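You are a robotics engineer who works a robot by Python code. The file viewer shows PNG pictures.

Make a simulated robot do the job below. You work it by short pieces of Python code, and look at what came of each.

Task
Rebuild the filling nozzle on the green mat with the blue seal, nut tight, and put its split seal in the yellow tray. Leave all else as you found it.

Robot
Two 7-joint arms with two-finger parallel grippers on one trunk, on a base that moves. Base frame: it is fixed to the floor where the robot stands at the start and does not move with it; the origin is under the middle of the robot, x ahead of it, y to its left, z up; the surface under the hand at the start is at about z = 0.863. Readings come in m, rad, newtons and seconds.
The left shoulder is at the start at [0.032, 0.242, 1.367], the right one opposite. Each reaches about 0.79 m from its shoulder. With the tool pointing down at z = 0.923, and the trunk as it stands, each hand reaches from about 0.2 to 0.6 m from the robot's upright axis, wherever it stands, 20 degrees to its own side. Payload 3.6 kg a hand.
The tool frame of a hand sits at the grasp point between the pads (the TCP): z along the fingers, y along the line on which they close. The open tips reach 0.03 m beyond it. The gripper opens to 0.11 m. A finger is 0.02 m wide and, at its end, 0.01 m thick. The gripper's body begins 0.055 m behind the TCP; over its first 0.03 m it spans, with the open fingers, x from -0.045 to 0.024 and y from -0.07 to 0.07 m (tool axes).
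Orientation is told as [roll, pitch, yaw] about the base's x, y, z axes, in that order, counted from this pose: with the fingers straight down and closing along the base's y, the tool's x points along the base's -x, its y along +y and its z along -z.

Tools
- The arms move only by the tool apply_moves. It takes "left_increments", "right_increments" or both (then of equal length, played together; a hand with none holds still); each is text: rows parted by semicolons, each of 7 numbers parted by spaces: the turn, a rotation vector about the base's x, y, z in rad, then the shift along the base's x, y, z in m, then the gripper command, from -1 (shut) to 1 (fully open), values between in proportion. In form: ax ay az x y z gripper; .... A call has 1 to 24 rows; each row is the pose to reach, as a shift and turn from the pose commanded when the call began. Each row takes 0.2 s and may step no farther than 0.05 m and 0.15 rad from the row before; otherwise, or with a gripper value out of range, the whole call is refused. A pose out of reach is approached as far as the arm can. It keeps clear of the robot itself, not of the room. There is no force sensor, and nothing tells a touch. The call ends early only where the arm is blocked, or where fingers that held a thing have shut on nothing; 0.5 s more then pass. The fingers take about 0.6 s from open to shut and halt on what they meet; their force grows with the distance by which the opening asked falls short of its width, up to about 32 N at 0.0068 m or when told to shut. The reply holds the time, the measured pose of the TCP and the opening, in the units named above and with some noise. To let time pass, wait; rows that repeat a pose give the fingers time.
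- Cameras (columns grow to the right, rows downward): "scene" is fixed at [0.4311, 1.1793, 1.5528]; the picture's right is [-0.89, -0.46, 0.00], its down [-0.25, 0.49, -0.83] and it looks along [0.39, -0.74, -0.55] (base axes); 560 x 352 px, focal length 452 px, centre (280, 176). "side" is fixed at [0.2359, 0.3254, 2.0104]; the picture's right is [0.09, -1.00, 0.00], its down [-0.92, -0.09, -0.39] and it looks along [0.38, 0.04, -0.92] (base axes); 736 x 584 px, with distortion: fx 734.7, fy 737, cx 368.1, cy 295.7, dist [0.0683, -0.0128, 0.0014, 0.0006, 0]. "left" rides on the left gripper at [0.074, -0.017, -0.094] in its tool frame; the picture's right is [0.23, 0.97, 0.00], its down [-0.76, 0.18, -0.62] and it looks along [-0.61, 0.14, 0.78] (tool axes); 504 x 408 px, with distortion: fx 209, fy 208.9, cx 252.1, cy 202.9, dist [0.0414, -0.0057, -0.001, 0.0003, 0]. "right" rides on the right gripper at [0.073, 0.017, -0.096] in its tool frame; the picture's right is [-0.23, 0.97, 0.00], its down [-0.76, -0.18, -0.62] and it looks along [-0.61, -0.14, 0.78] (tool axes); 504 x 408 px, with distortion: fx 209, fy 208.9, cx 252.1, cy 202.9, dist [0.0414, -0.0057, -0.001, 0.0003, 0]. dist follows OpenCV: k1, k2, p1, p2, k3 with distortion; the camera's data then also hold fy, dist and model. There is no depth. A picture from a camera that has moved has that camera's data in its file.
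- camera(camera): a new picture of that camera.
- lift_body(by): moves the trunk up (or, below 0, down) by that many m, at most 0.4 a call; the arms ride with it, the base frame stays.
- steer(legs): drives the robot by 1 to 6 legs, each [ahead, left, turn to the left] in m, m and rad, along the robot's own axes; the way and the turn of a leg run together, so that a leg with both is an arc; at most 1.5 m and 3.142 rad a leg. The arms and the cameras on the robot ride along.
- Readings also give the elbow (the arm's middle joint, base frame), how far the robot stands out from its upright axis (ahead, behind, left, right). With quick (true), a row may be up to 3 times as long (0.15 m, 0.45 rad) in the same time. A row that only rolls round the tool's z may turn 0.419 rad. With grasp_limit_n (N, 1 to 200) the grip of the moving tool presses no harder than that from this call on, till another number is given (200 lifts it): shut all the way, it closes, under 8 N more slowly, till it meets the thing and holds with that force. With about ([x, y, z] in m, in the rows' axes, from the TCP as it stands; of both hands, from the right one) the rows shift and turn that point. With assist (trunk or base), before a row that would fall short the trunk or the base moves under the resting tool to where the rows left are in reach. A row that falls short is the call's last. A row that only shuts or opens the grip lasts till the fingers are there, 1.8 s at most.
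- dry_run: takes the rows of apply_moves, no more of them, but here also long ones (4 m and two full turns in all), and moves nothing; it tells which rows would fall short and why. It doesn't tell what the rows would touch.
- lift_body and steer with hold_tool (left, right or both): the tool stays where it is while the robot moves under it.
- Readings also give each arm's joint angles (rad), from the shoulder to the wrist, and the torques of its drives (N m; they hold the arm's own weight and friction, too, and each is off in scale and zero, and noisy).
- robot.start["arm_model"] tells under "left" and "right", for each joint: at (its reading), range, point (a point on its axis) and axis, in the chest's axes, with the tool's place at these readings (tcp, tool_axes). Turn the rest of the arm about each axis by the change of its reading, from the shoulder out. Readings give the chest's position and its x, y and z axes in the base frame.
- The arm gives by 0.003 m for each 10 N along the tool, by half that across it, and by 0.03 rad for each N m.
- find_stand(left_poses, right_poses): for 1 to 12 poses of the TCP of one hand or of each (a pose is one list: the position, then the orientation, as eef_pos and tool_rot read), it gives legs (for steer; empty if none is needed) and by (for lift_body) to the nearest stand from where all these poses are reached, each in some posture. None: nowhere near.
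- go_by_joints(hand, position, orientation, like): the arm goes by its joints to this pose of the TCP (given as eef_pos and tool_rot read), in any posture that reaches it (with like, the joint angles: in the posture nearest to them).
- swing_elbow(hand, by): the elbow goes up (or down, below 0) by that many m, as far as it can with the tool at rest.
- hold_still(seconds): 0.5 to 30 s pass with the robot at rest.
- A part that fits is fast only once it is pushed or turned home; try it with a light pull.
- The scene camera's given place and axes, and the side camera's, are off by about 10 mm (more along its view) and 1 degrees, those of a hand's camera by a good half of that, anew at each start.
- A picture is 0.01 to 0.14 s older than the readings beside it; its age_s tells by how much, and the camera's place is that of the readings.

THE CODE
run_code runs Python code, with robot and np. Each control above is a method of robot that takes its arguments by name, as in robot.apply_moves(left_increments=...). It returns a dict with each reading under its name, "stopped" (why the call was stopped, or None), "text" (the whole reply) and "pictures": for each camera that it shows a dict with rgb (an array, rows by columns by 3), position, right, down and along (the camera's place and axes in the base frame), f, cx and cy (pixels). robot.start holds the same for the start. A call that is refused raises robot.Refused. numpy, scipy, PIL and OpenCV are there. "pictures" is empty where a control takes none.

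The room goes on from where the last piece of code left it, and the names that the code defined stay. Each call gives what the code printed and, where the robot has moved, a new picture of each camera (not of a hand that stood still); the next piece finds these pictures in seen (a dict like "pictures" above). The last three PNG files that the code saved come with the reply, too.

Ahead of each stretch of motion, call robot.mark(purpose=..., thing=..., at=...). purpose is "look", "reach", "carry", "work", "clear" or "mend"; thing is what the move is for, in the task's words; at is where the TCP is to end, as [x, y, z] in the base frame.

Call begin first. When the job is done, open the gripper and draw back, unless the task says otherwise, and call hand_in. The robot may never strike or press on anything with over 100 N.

Request:
begin()

```text
The code runs in /workdir/runs/start0.
clock: 0.0
left_eef_pos: [0.5111, 0.2353, 1.1184]
left_tool_rot: [0.0, 0.0, 0.0]
left_opening: 0.1101
left_joint angles: [0.878, -0.41, 0.506, 1.485, 0.557, -2.861, 0.813]
left_joint torques: [12.98, -1.68, -6.69, 5.13, -0.02, 0.11, 0.0]
left_elbow: [0.2653, 0.1314, 1.1919]
right_eef_pos: [0.4415, -0.2074, 1.2015]
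right_tool_rot: [0.001, 0.0, -0.002]
right_opening: 0.1101
right_joint angles: [1.695, 0.787, -1.609, 1.831, -2.126, 1.923, -2.721]
right_joint torques: [12.78, -0.11, 6.49, -0.04, -0.03, 0.14, -0.04]
right_elbow: [0.2728, -0.4381, 1.3847]
trunk travel left (down, up): [-0.481, 0.282]
robot x, y, heading: [-0.0001, 0.0016, -0.001]
stands out: [0.57, 0.27, 0.312, 0.507]
chest position: [0.0123, 0.0002, 1.3674]
chest axes: [[0.9994, 0.0, -0.0346], [0.0, 1.0, 0.0001], [0.0346, -0.0001, 0.9994]]
at 0 s; pictures: scene, right, left, side
```

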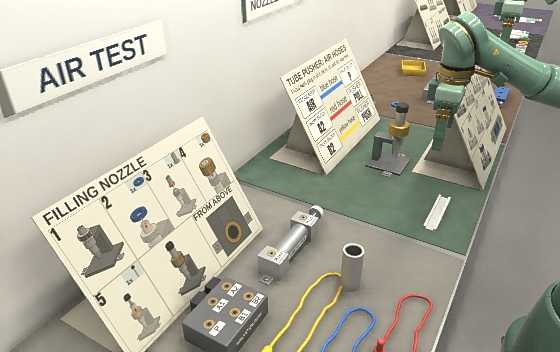

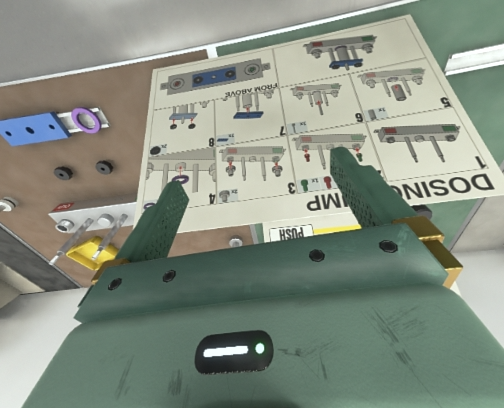

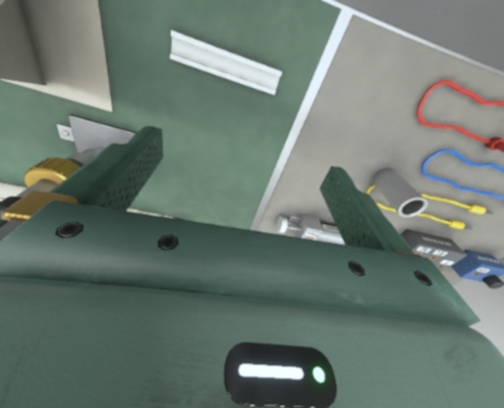

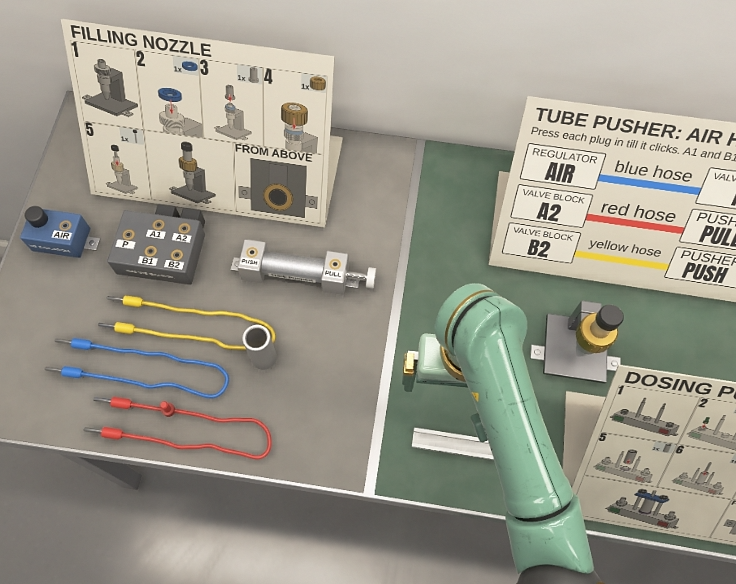

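```python
from PIL import Image
import cv2
P=robot.start['pictures']
print(robot.start.keys())
for k,v in P.items():
    print(k,{a:b for a,b in v.items() if a!='rgb'})
def crop(p,box,s,name):
    im=Image.fromarray(p['rgb'] if isinstance(p,dict) else p).crop(box)
    im=im.resize((int(im.width*s),int(im.height*s)),Image.LANCZOS); im.save(name)
crop(P['side'],(50,10,350,240),4,'a.png')
crop(P['scene'],(20,110,280,352),4.5,'b.png')
crop(P['scene'],(340,40,540,240),5,'c.png')
print(robot.start['arm_model'])
```

```text
dict_keys(['stopped', 'text', 'clock', 'left_eef_pos', 'left_tool_rot', 'left_opening', 'left_joint angles', 'left_joint torques', 'left_elbow', 'right_eef_pos', 'right_tool_rot', 'right_opening', 'right_joint angles', 'right_joint torques', 'right_elbow', 'trunk travel left (down, up)', 'robot x, y, heading', 'stands out', 'chest position', 'chest axes', 'pictures', 'arm_model'])
scene {'position': array([0.4311, 1.1793, 1.5528]), 'right': array([-0.8869, -0.462 ,  0.    ]), 'down': array([-0.2543,  0.4882, -0.8349]), 'along': array([ 0.3857, -0.7404, -0.5505]), 'f': 452.0, 'cx': 280.0, 'cy': 176.0, 'age_s': 0.068}
right {'position': array([ 0.3719, -0.192 ,  1.2982]), 'right': array([ 0.2268,  0.974 , -0.0012]), 'down': array([ 0.7628, -0.1769,  0.6219]), 'along': array([ 0.6056, -0.1419, -0.783 ]), 'f': 209.0, 'cx': 252.1, 'cy': 202.9, 'fy': 208.9, 'dist': array([ 0.0414, -0.0057, -0.001 ,  0.0003,  0.    ]), 'model': 'radial', 'age_s': 0.021}
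left {'position': array([0.4362, 0.2171, 1.213 ]), 'right': array([-2.270e-01,  9.739e-01, -7.000e-04]), 'down': array([0.7618, 0.178 , 0.6227]), 'along': array([ 0.6066,  0.1408, -0.7824]), 'f': 209.0, 'cx': 252.1, 'cy': 202.9, 'fy': 208.9, 'dist': array([ 0.0414, -0.0057, -0.001 ,  0.0003,  0.    ]), 'model': 'radial', 'age_s': 0.038}
side {'position': array([0.2359, 0.3254, 2.0104]), 'right': array([ 0.0943, -0.9955,  0.    ]), 'down': array([-0.9183, -0.087 , -0.3862]), 'along': array([ 0.3845,  0.0364, -0.9224]), 'f': 734.7, 'cx': 368.1, 'cy': 295.7, 'fy': 737.0, 'dist': array([ 0.0683, -0.0128,  0.0014,  0.0006,  0.    ]), 'model': 'radial', 'age_s': 0.096}
{'left': {'at': [0.8772, -0.40998, 0.5058, 1.48493, 0.55659, -2.86007, 0.81315], 'range': [[-1.15192, 2.96706], [-0.40143, 2.56563], [-2.56563, 2.56563], [0.03491, 2.51327], [-2.86234, 2.86234], [-2.86234, 2.86234], [-3.00197, 3.00197]], 'point': [[0.0193, 0.1738, 0.0002], [0.0193, 0.2418, 0.0002], [0.0854, 0.2045, -0.0546], [0.2601, 0.1304, -0.1666], [0.3494, 0.1554, -0.1392], [0.4993, 0.2354, -0.0418], [0.5012, 0.2354, -0.0968]], 'axis': [[0.0, -1.0, 0.0001], [0.639, 0.0001, 0.7692], [-0.7055, 0.3986, 0.586], [0.0414, -0.8023, 0.5955], [-0.7655, -0.4086, -0.4971], [-0.6462, -0.595, 0.4779], [-0.0348, -0.0001, 0.9994]], 'slides': [False, False, False, False, False, False, False], 'tcp': [0.5059, 0.2354, -0.2317], 'tool_axes': [[-0.9994, 0.0002, -0.0348], [0.0002, 1.0, 0.0001], [0.0348, 0.0001, -0.9994]]}, 'right': {'at': [1.69454, 0.78714, -1.60884, 1.83085, -2.12494, 1.92335, -2.72079], 'range': [[-1.15192, 2.96706], [-0.40143, 2.56563], [-2.56563, 2.56563], [0.03491, 2.51327], [-2.86234, 2.86234], [-2.86234, 2.86234], [-3.00197, 3.00197]], 'point': [[0.0193, -0.1736, 0.0003], [0.0193, -0.2416, 0.0003], [0.0849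, -0.3079, 0.0085], [0.2585, -0.442, 0.029], [0.3299, -0.3771, 0.0343], [0.4284, -0.2079, 0.0393], [0.4303, -0.2079, -0.0157]], 'axis': [[0.0, -1.0, 0.0001], [0.1239, -0.0001, -0.9923], [0.7004, -0.7083, 0.0876], [-0.0971, 0.0269, 0.9949], [0.5032, 0.8638, 0.0258], [-0.3364, 0.7902, -0.5122], [0.0343, -0.0003, -0.9994]], 'slides': [False, False, False, False, False, False, False], 'tcp': [0.435, -0.208, -0.1506], 'tool_axes': [[-0.9994, -0.0001, -0.0343], [0.0, 1.0, -0.0003], [0.0343, -0.0003, -0.9994]]}}
at 0 s; pictures: a.png, b.png, c.png
```

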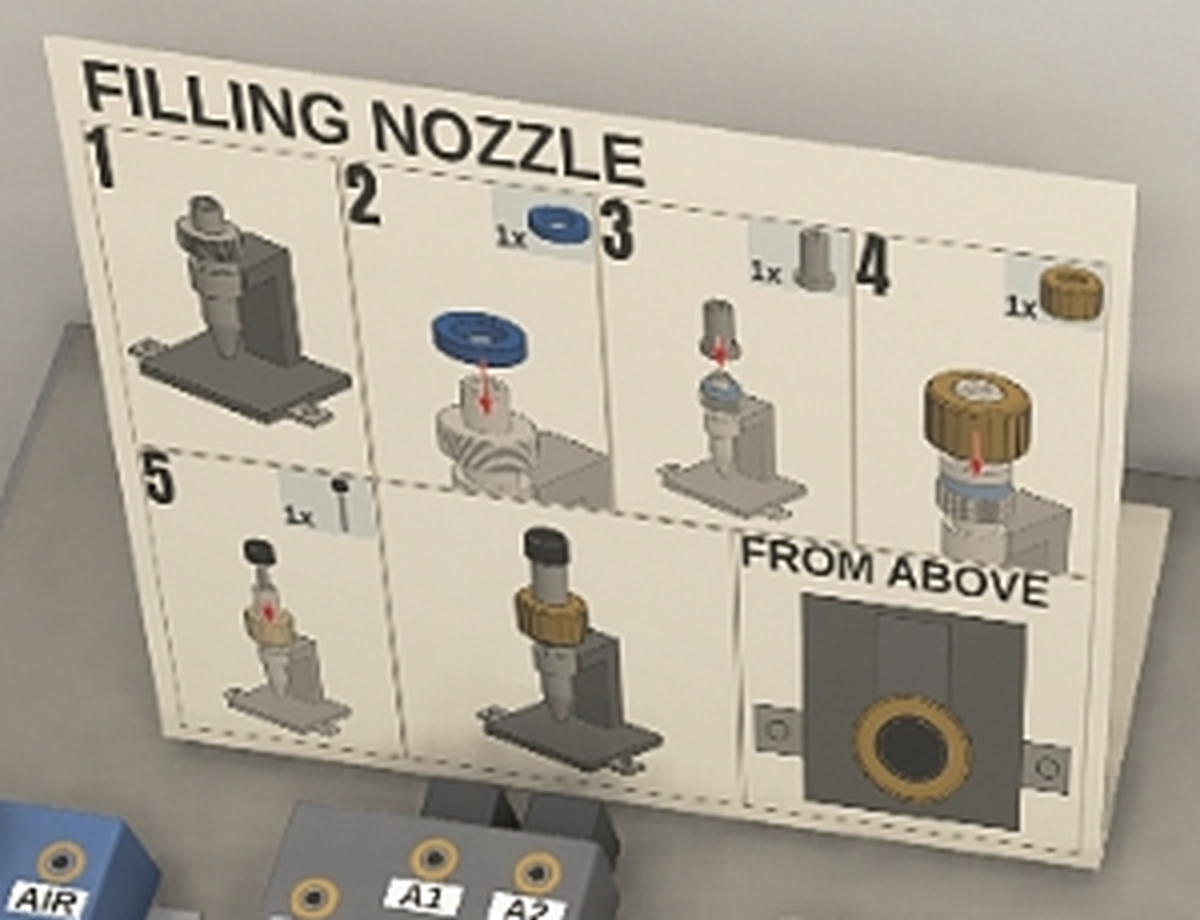

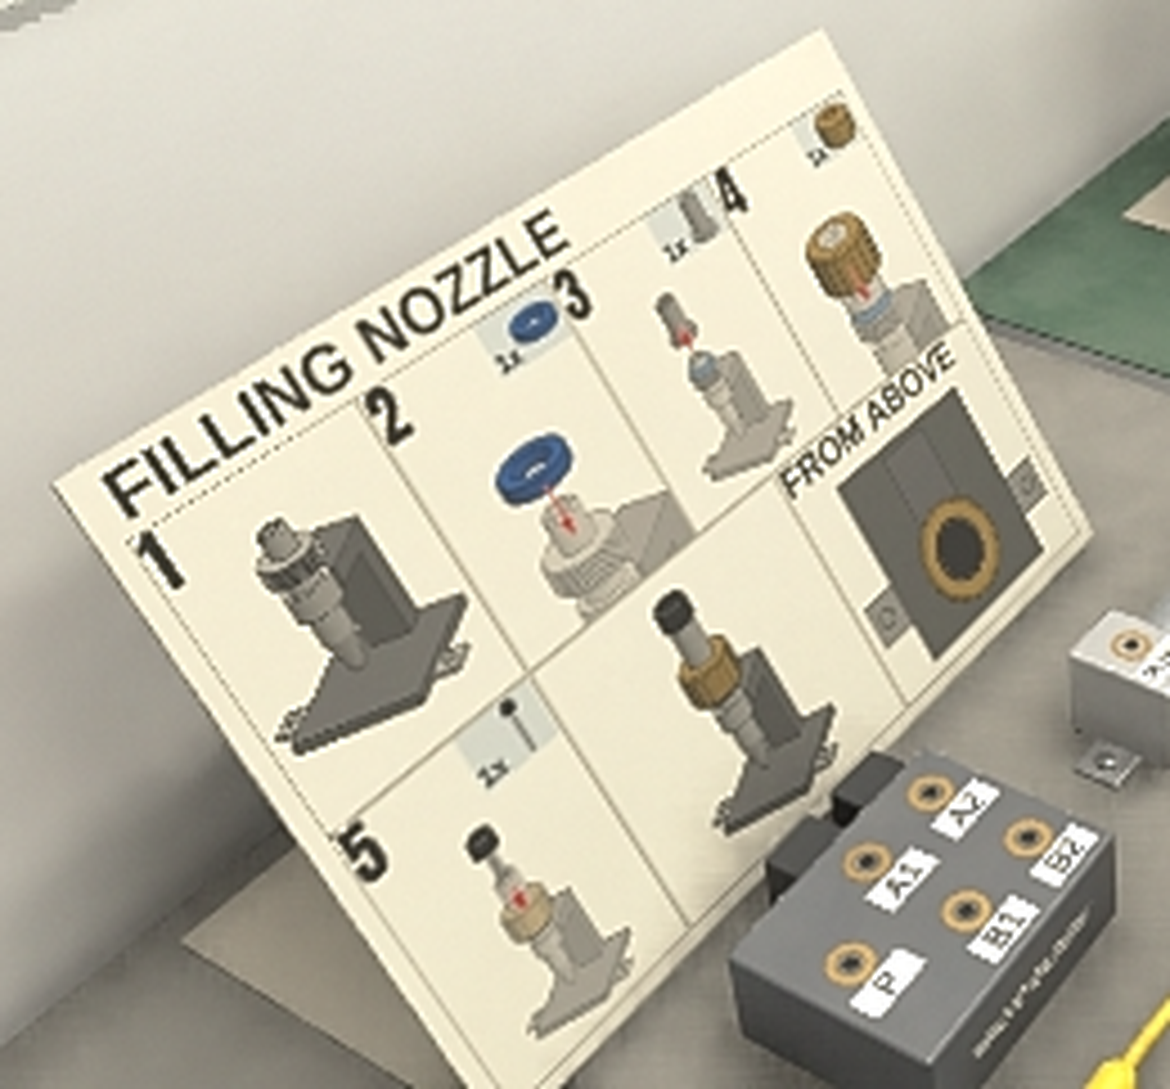

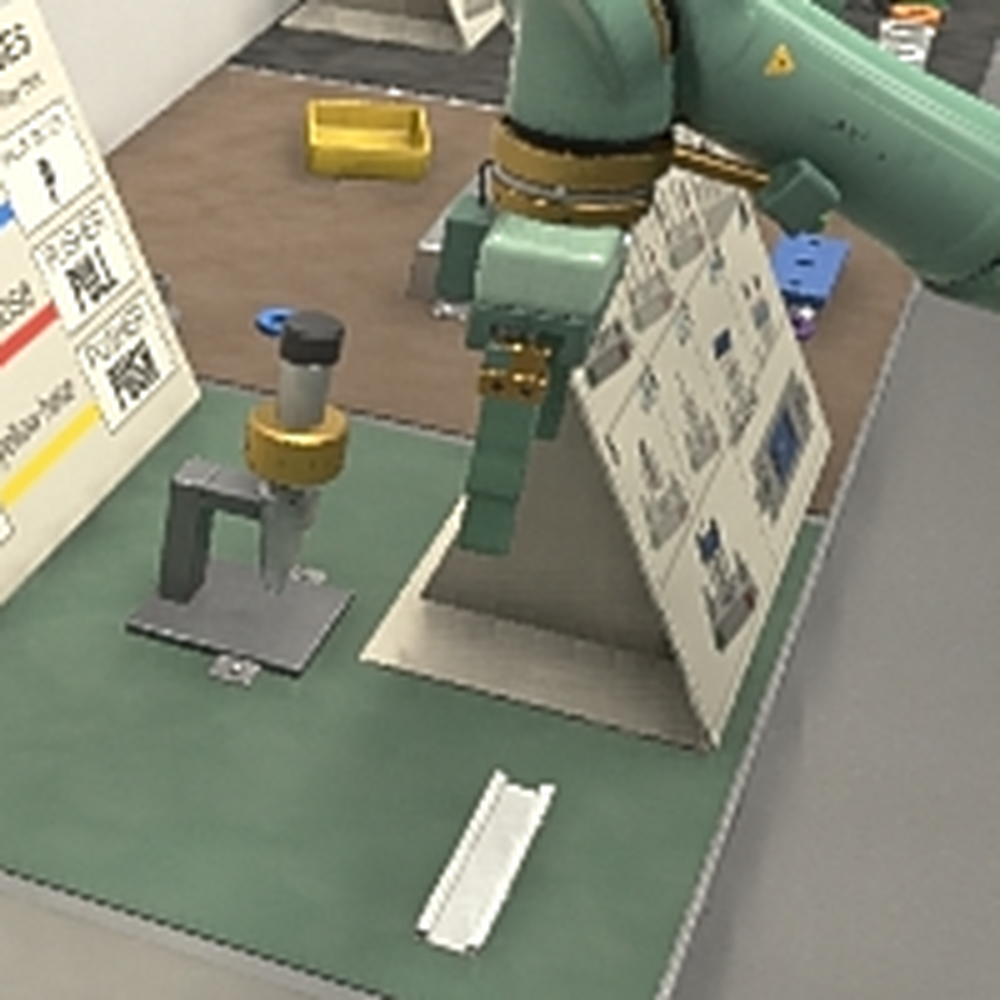

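```python
crop(P['side'],(500,270,680,420),6,'a.png')
crop(P['right'],(0,60,260,300),4,'b.png')
crop(P['left'],(0,0,300,260),4,'c.png')
```

```text
at 0 s; pictures: a.png, b.png, c.png
```

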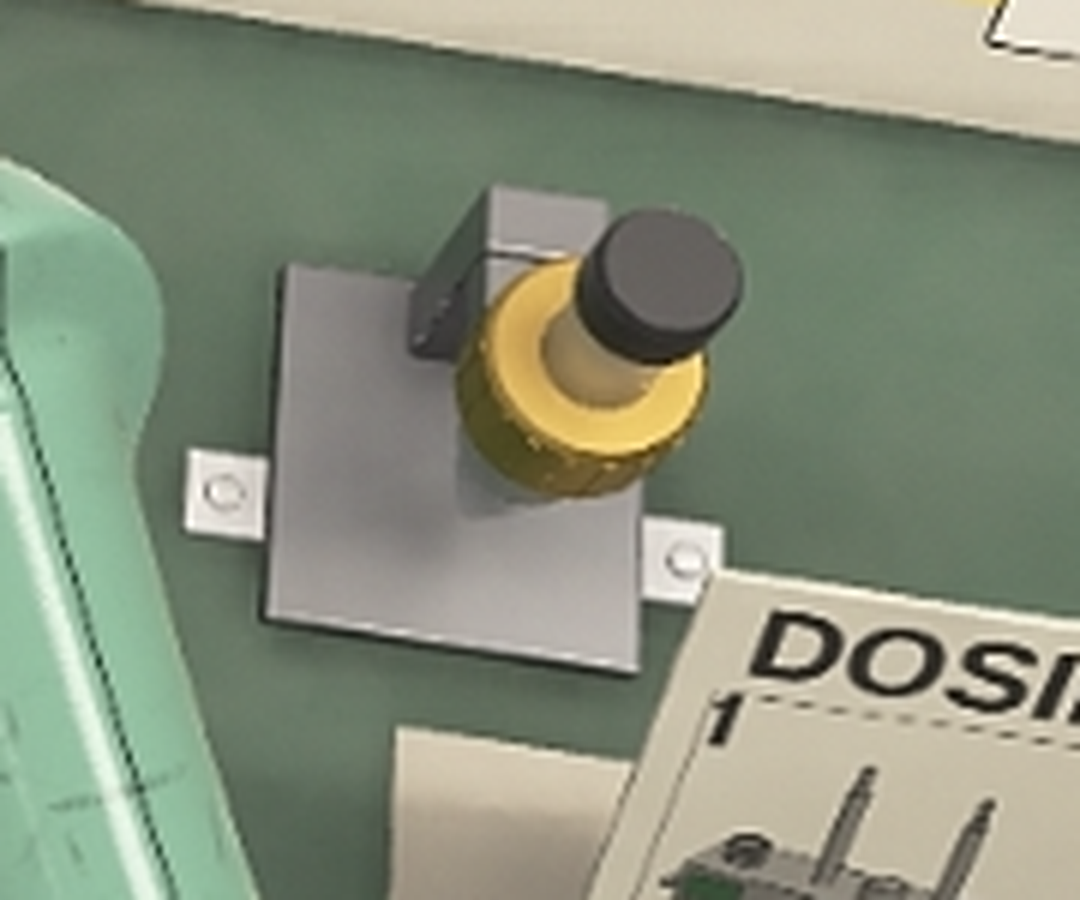

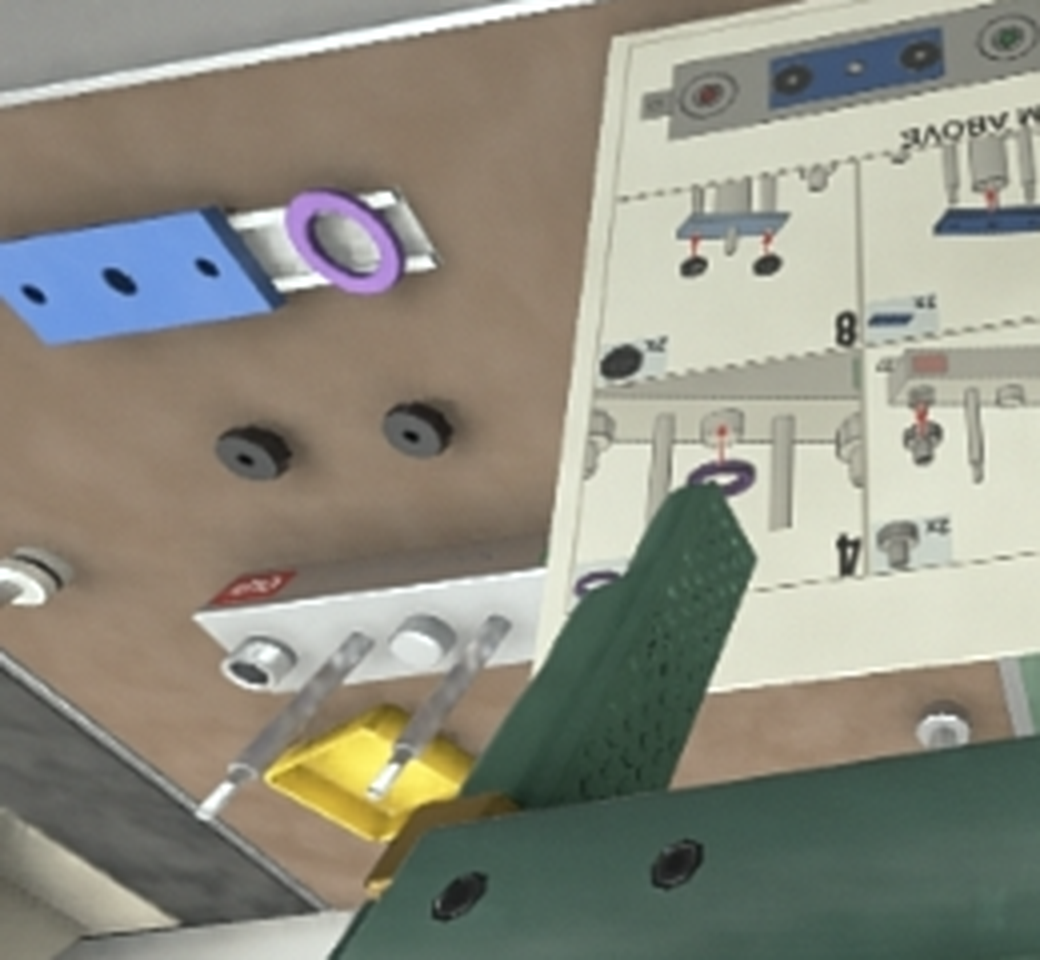

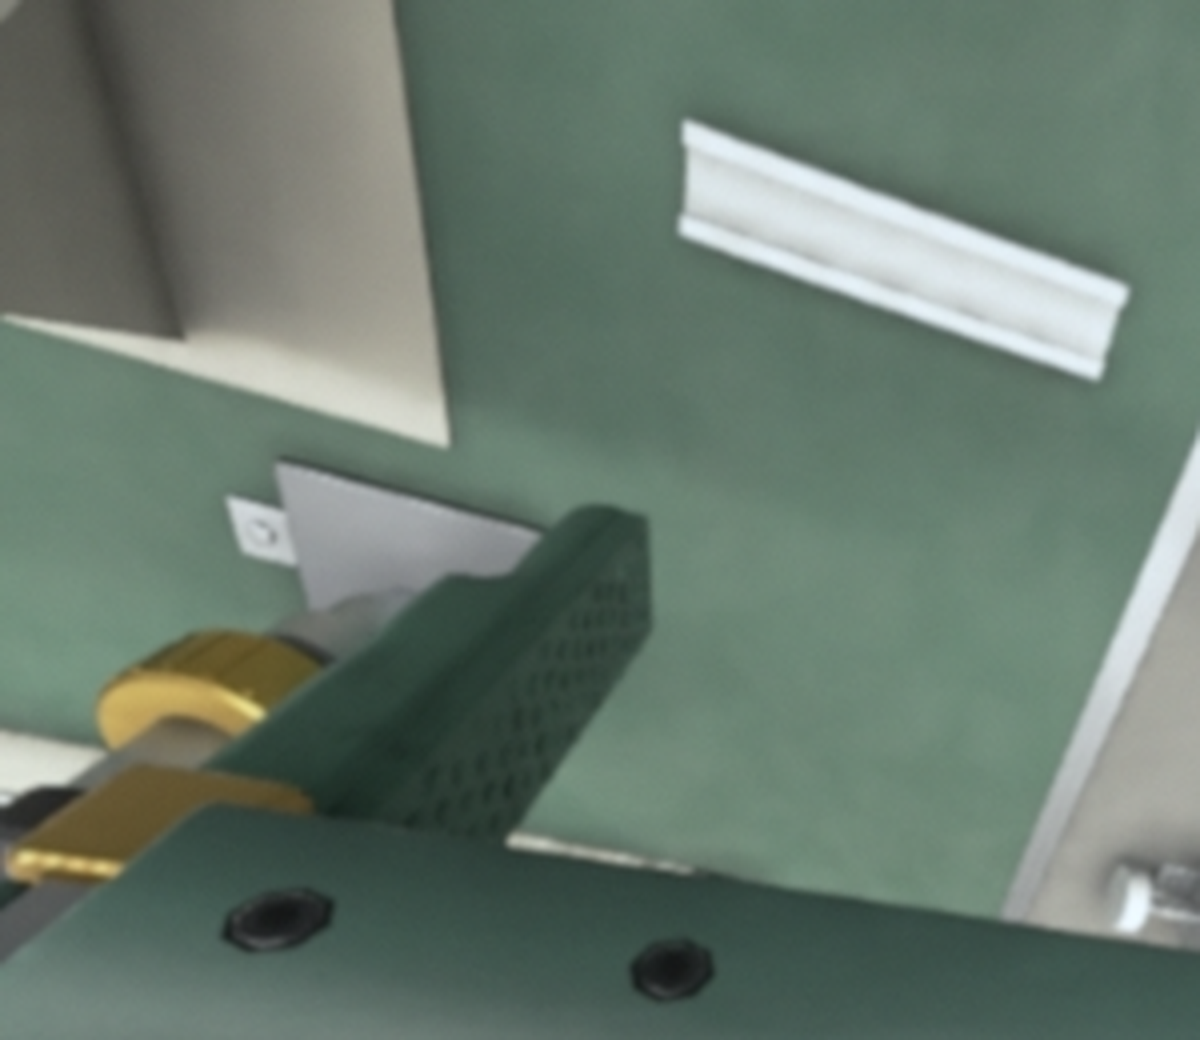

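```python
def KD(p):
    K=np.array([[p['f'],0,p['cx']],[0,p.get('fy',p['f']),p['cy']],[0,0,1.]])
    return K,np.array(p.get('dist',np.zeros(5)),float)
def Rc(p): 
    R=np.stack([p['right'],p['down'],p['along']],1).astype(float)
    u,s,vt=np.linalg.svd(R); return u@vt
def ray(p,uv):
    K,D=KD(p)
    n=cv2.undistortPoints(np.array([[uv]],float),K,D)[0,0]
    d=Rc(p)@np.array([n[0],n[1],1]); return np.array(p['position'],float),d/np.linalg.norm(d)
def onz(p,uv,z):
    o,d=ray(p,uv); return o+d*(z-o[2])/d[2]
def proj(p,X):
    K,D=KD(p); X=np.atleast_2d(np.array(X,float))
    c=(X-p['position'])@Rc(p)
    return cv2.projectPoints(c,np.zeros(3),np.zeros(3),K,D)[0][:,0]
def tri(obs):
    A=np.zeros((3,3));b=np.zeros(3);rs=[]
    for p,uv in obs:
        o,d=ray(p,uv);M=np.eye(3)-np.outer(d,d);A+=M;b+=M@o;rs.append((M,o))
    X=np.linalg.solve(A,b)
    return X,[round(float(np.linalg.norm(M@(X-o))),4) for M,o in rs]
np.set_printoptions(precision=4,suppress=True)
S,C,L,Rr=P['side'],P['scene'],P['left'],P['right']
def u(box,s,x,y): return (box[0]+(x)/s-0.5,box[1]+y/s-0.5)
sb=(500,270);cb=(340,40);lb=(0,0);rb=(0,60)
print('knob top',tri([(S,u(sb,6,668,270)),(C,u(cb,5,313,324))]))
print('plate FL',tri([(S,u(sb,6,267,617)),(C,u(cb,5,301,668))]))
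print('plate FR',tri([(S,u(sb,6,638,668)),(C,u(cb,5,354,592)),(L,u(lb,4,277,462))]))
print('plate BL',tri([(S,u(sb,6,287,266)),(C,u(cb,5,128,624))]))
print('tab R',tri([(S,u(sb,6,686,561)),(C,u(cb,5,308,575)),(L,u(lb,4,262,532))]))
print('card corner',tri([(S,u(sb,6,397,729)),(C,u(cb,5,360,657)),(L,u(lb,4,449,446))]))
for nm,p,uv in [('side',S,u(sb,6,397,729)),('scene',C,u(cb,5,360,657)),('left',L,u(lb,4,449,446))]: print(nm,onz(p,uv,0.864))
print('blue',onz(C,u(cb,5,277,320),0.87))
print('tray',onz(C,u(cb,5,368,125),0.89), onz(Rr,u(rb,4,390,770),0.88))
print('rail',[onz(L,u(lb,4,*q),0.87) for q in [(685,122),(680,232),(1128,290),(1100,380)]])
print('card top L',tri([(S,u(sb,6,712,570)),(C,u(cb,5,578,375))]))
print('tube', tri([(S,(257,338)),(C,(353,250)),(L,(411,206))]))
```

```text
knob top (array([0.654 , 0.0191, 1.0356]), [0.0072, 0.0072])
plate FL (array([0.6189, 0.0726, 0.8536]), [0.0075, 0.0075])
plate FR (array([ 0.6115, -0.0347,  0.8519]), [0.0093, 0.0101, 0.0126])
plate BL (array([0.7231, 0.0664, 0.8495]), [0.007, 0.007])
tab R (array([ 0.6442, -0.0502,  0.8483]), [0.0097, 0.0089, 0.0133])
card corner (array([0.5913, 0.0272, 0.845 ]), [0.0104, 0.0106, 0.0121])
side [0.5801 0.0415 0.864 ]
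scene [0.5973 0.0586 0.864 ]
left [0.5788 0.026  0.864 ]
blue [ 0.7606 -0.3552  0.87  ]
tray [ 0.7914 -0.7385  0.89  ] [ 0.7757 -0.7752  0.88  ]
rail [array([0.4579, 0.1181, 0.87  ]), array([0.4866, 0.1158, 0.87  ]), array([0.4674, 0.2659, 0.87  ]), array([0.496 , 0.2646, 0.87  ])]
card top L (array([0.5434, 0.0215, 1.0489]), [0.0239, 0.0239])
tube (array([0.601 , 0.5291, 0.9391]), [0.0053, 0.0094, 0.0051])
at 0 s; pictures: none, as the robot has not moved
```

```python
def fs(**k):
    try:
        r=robot.find_stand(**k); print(r['text'])
    except Exception as e: print('ERR',e)
fs(left_poses=[[0.645,0.01,1.05,0,0,0],[0.645,0.01,1.22,0,0,0]])
fs(right_poses=[[0.645,0.01,0.99,0,0,0],[0.645,0.01,1.1,0,0,0]])
fs(right_poses=[[0.755,-0.38,0.895,0,0,0]])
fs(right_poses=[[0.78,-0.76,0.92,0,0,0]])
fs(right_poses=[[0.645,0.01,0.99,0,0,0],[0.645,0.01,1.1,0,0,0],[0.755,-0.38,0.895,0,0,0]])
fs(right_poses=[[0.645,0.01,0.99,0,0,0],[0.645,0.01,1.1,0,0,0],[0.755,-0.38,0.895,0,0,0],[0.78,-0.76,0.92,0,0,0]])
fs(right_poses=[[0.645,0.01,0.99,0,0,0],[0.645,0.01,1.1,0,0,0],[0.755,-0.38,0.895,0,0,0]],left_poses=[[0.645,0.01,1.05,0,0,0],[0.645,0.01,1.22,0,0,0]])
print(robot.dry_run(left_increments="0 0 0 0.134 -0.225 0 1; 0 0 0 0.134 -0.225 -0.06 1;0 0 0 0.134 -0.225 0.1 1")['text'])
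print(robot.dry_run(right_increments="0 0 0 0.204 0.217 0 1; 0 0 0 0.204 0.217 -0.2 1")['text'])
print([x for x in dir(robot) if not x.startswith('_')])
```

```text
legs: [[0.225, 0.0, 0.0]]
by: 0.0
legs: [[0.225, 0.075, 0.0]]
by: 0.0
legs: [[0.225, 0.0, 0.0]]
by: -0.2
legs: [[0.225, -0.45, 0.0], [0.0, 0.0, 0.262]]
by: -0.1
legs: [[0.225, 0.0, 0.0]]
by: -0.2
legs: [[0.225, -0.225, 0.0], [0.0, 0.0, 0.524]]
by: -0.2
legs: [[0.225, 0.0, 0.0]]
by: -0.2
left hand would fall short: row 1, 2, 3 (row 1: the arm is stretched; short by 0.073 m and 0.0 rad; no clear posture reaches the last pose from here; it does with the base 0.2 m ahead and 0.0 to the left; with assist the robot looks for a place from which the rows are in reach)
right hand would fall short: row 1, 2 (row 1: joint 7 at its end (1 is at the shoulder); short by 0.092 m and 0.0 rad; the last pose is in reach with the trunk moved by -0.3 m; with assist the robot looks for a place from which the rows are in reach)
['Refused', 'start']
at 0 s; pictures: scene, side
```

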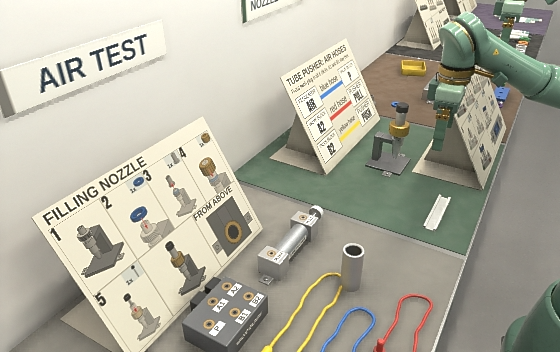

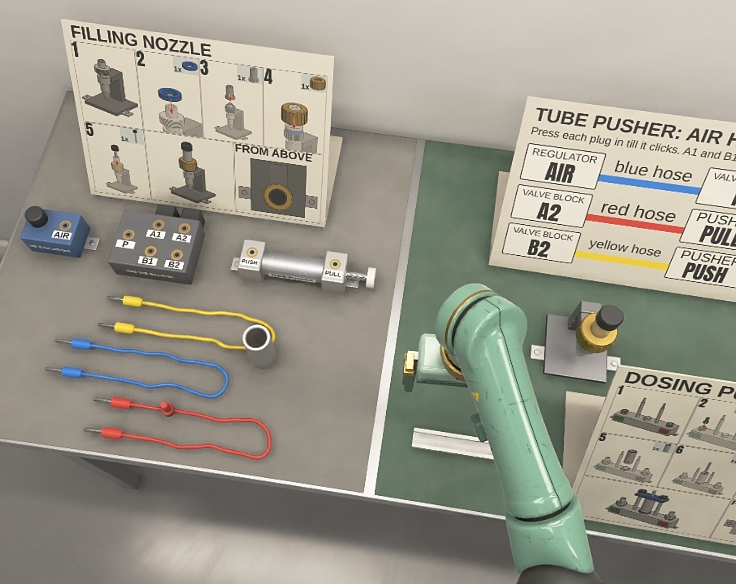

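```python
def shot(c,n=6):
    ps=[robot.camera(camera=c) for _ in range(n)]
    q=[r['pictures'][c] for r in ps]
    p=dict(q[0]); p['rgb']=np.mean([a['rgb'].astype(float) for a in q],0).round().astype(np.uint8)
    for k in ['position','right','down','along']: p[k]=np.mean([a[k] for a in q],0)
    p['reads']=ps
    return p
S0=shot('side');C0=shot('scene');L0=shot('left');R0=shot('right')
print(L0['reads'][0]['text'])
print([r['pictures']['left']['position'] for r in L0['reads']])
from PIL import ImageDraw
def grid(p,box,s,name,step=10,pts=None):
    im=Image.fromarray(p['rgb']).crop(box); im=im.resize((int(im.width*s),int(im.height*s)),Image.BICUBIC)
    d=ImageDraw.Draw(im)
    for x in range((box[0]//step+1)*step,box[2],step):
        X=(x+0.5-box[0])*s; d.line([(X,0),(X,6)],fill='red'); d.text((X-8,8),str(x),fill='red')
    for y in range((box[1]//step+1)*step,box[3],step):
        Y=(y+0.5-box[1])*s; d.line([(0,Y),(6,Y)],fill='red'); d.text((8,Y-5),str(y),fill='red')
    if pts is not None:
        for x,y in pts:
            X=(x+0.5-box[0])*s;Y=(y+0.5-box[1])*s; d.ellipse([X-1.2,Y-1.2,X+1.2,Y+1.2],fill='red')
    im.save(name)
grid(C0,(340,0,560,140),6,'a.png')
grid(C0,(220,110,520,290),4.5,'b.png')
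grid(S0,(350,280,736,584),3.4,'c.png',20)
```

```text
taken
[array([0.4362, 0.2171, 1.213 ]), array([0.4362, 0.2171, 1.213 ]), array([0.4362, 0.2171, 1.213 ]), array([0.4362, 0.2171, 1.213 ]), array([0.4362, 0.2171, 1.213 ]), array([0.4362, 0.2171, 1.213 ])]
at 0 s; pictures: a.png, b.png, c.png
```

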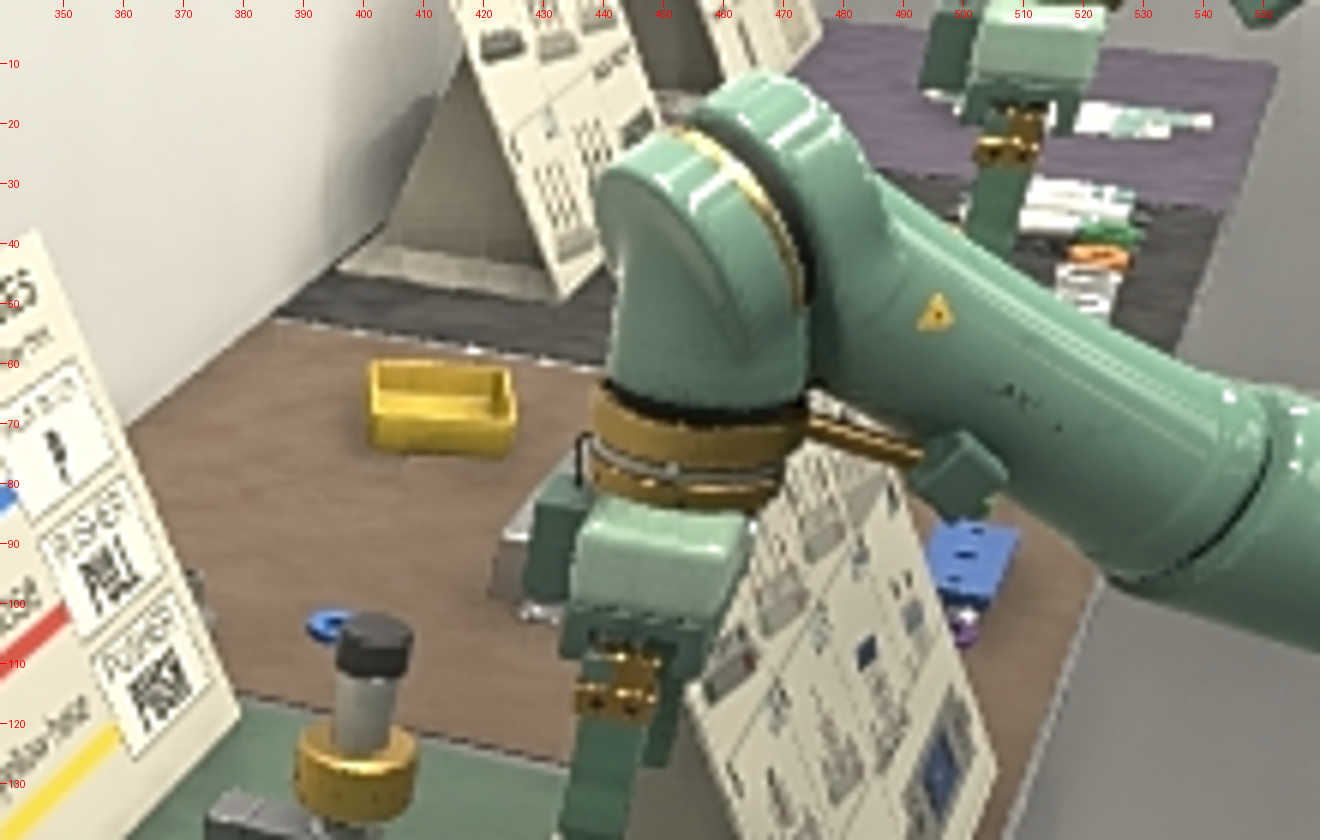

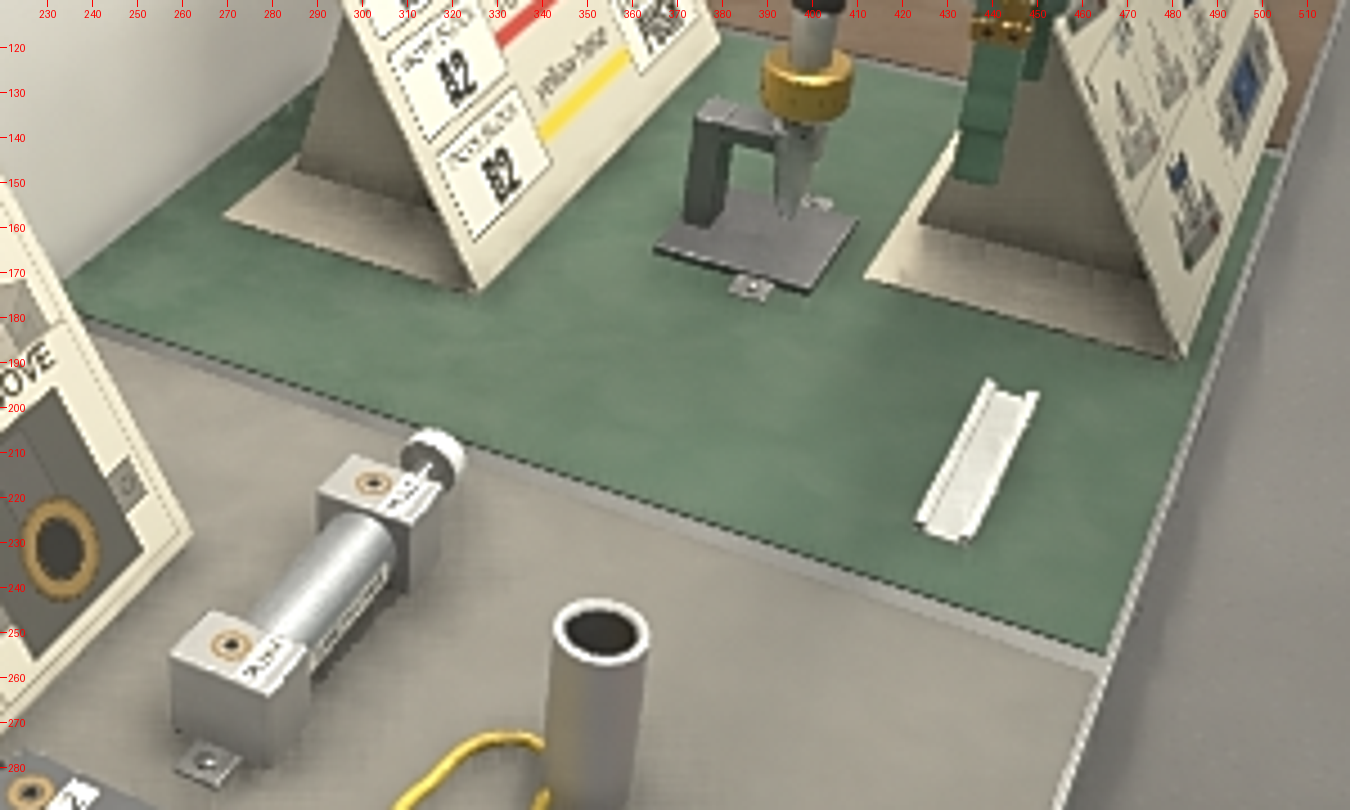

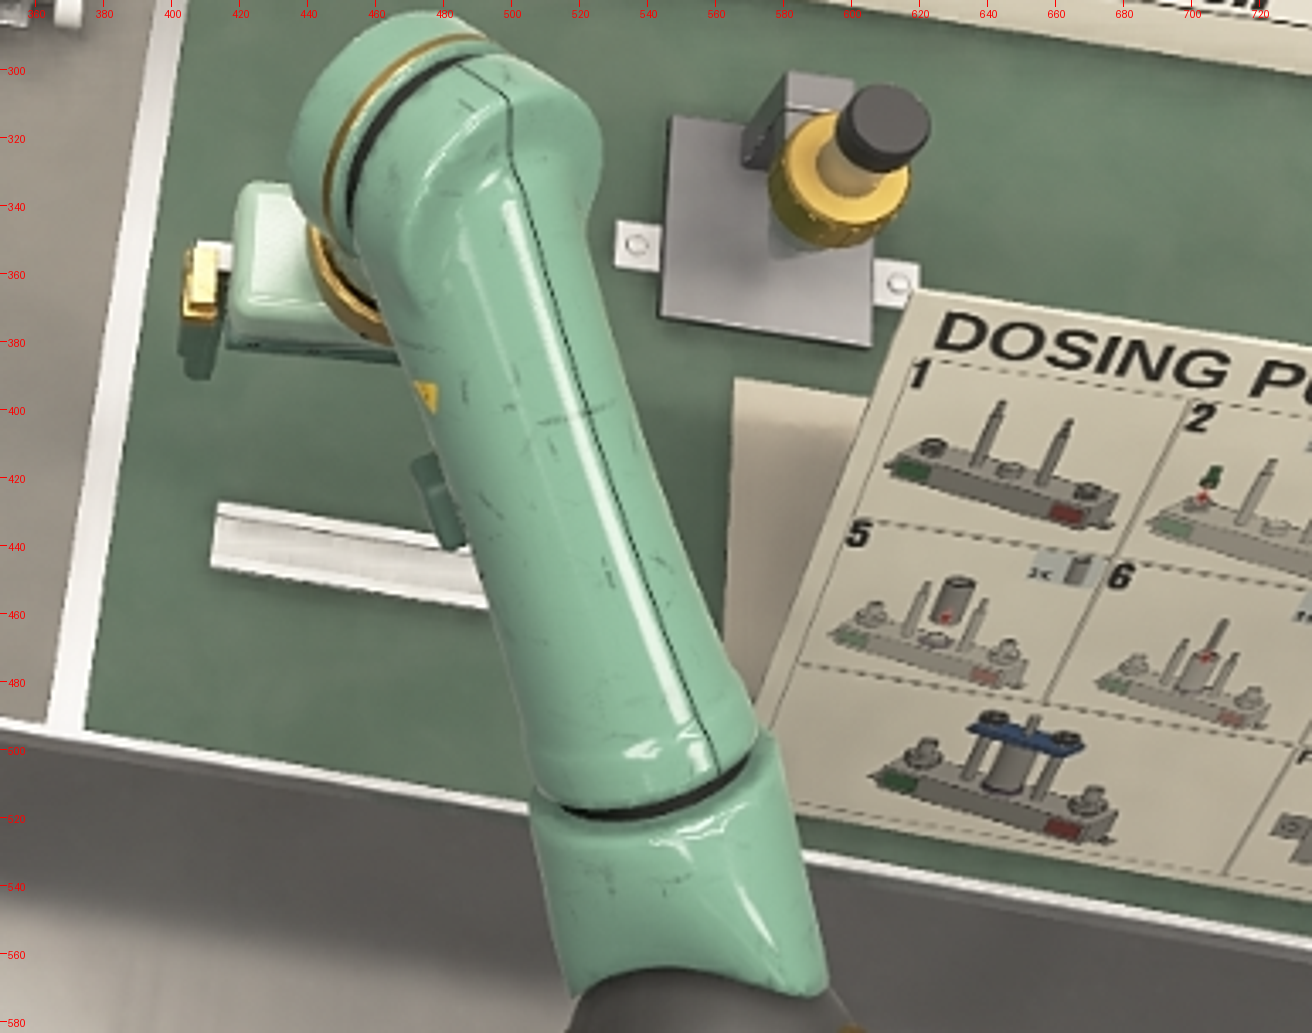

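```python
grid(L0,(0,0,504,300),3,'a.png',20)
grid(R0,(0,0,504,300),3,'b.png',20)
grid(S0,(0,180,400,520),3.6,'c.png',20)
```

```text
at 0 s; pictures: a.png, b.png, c.png
```

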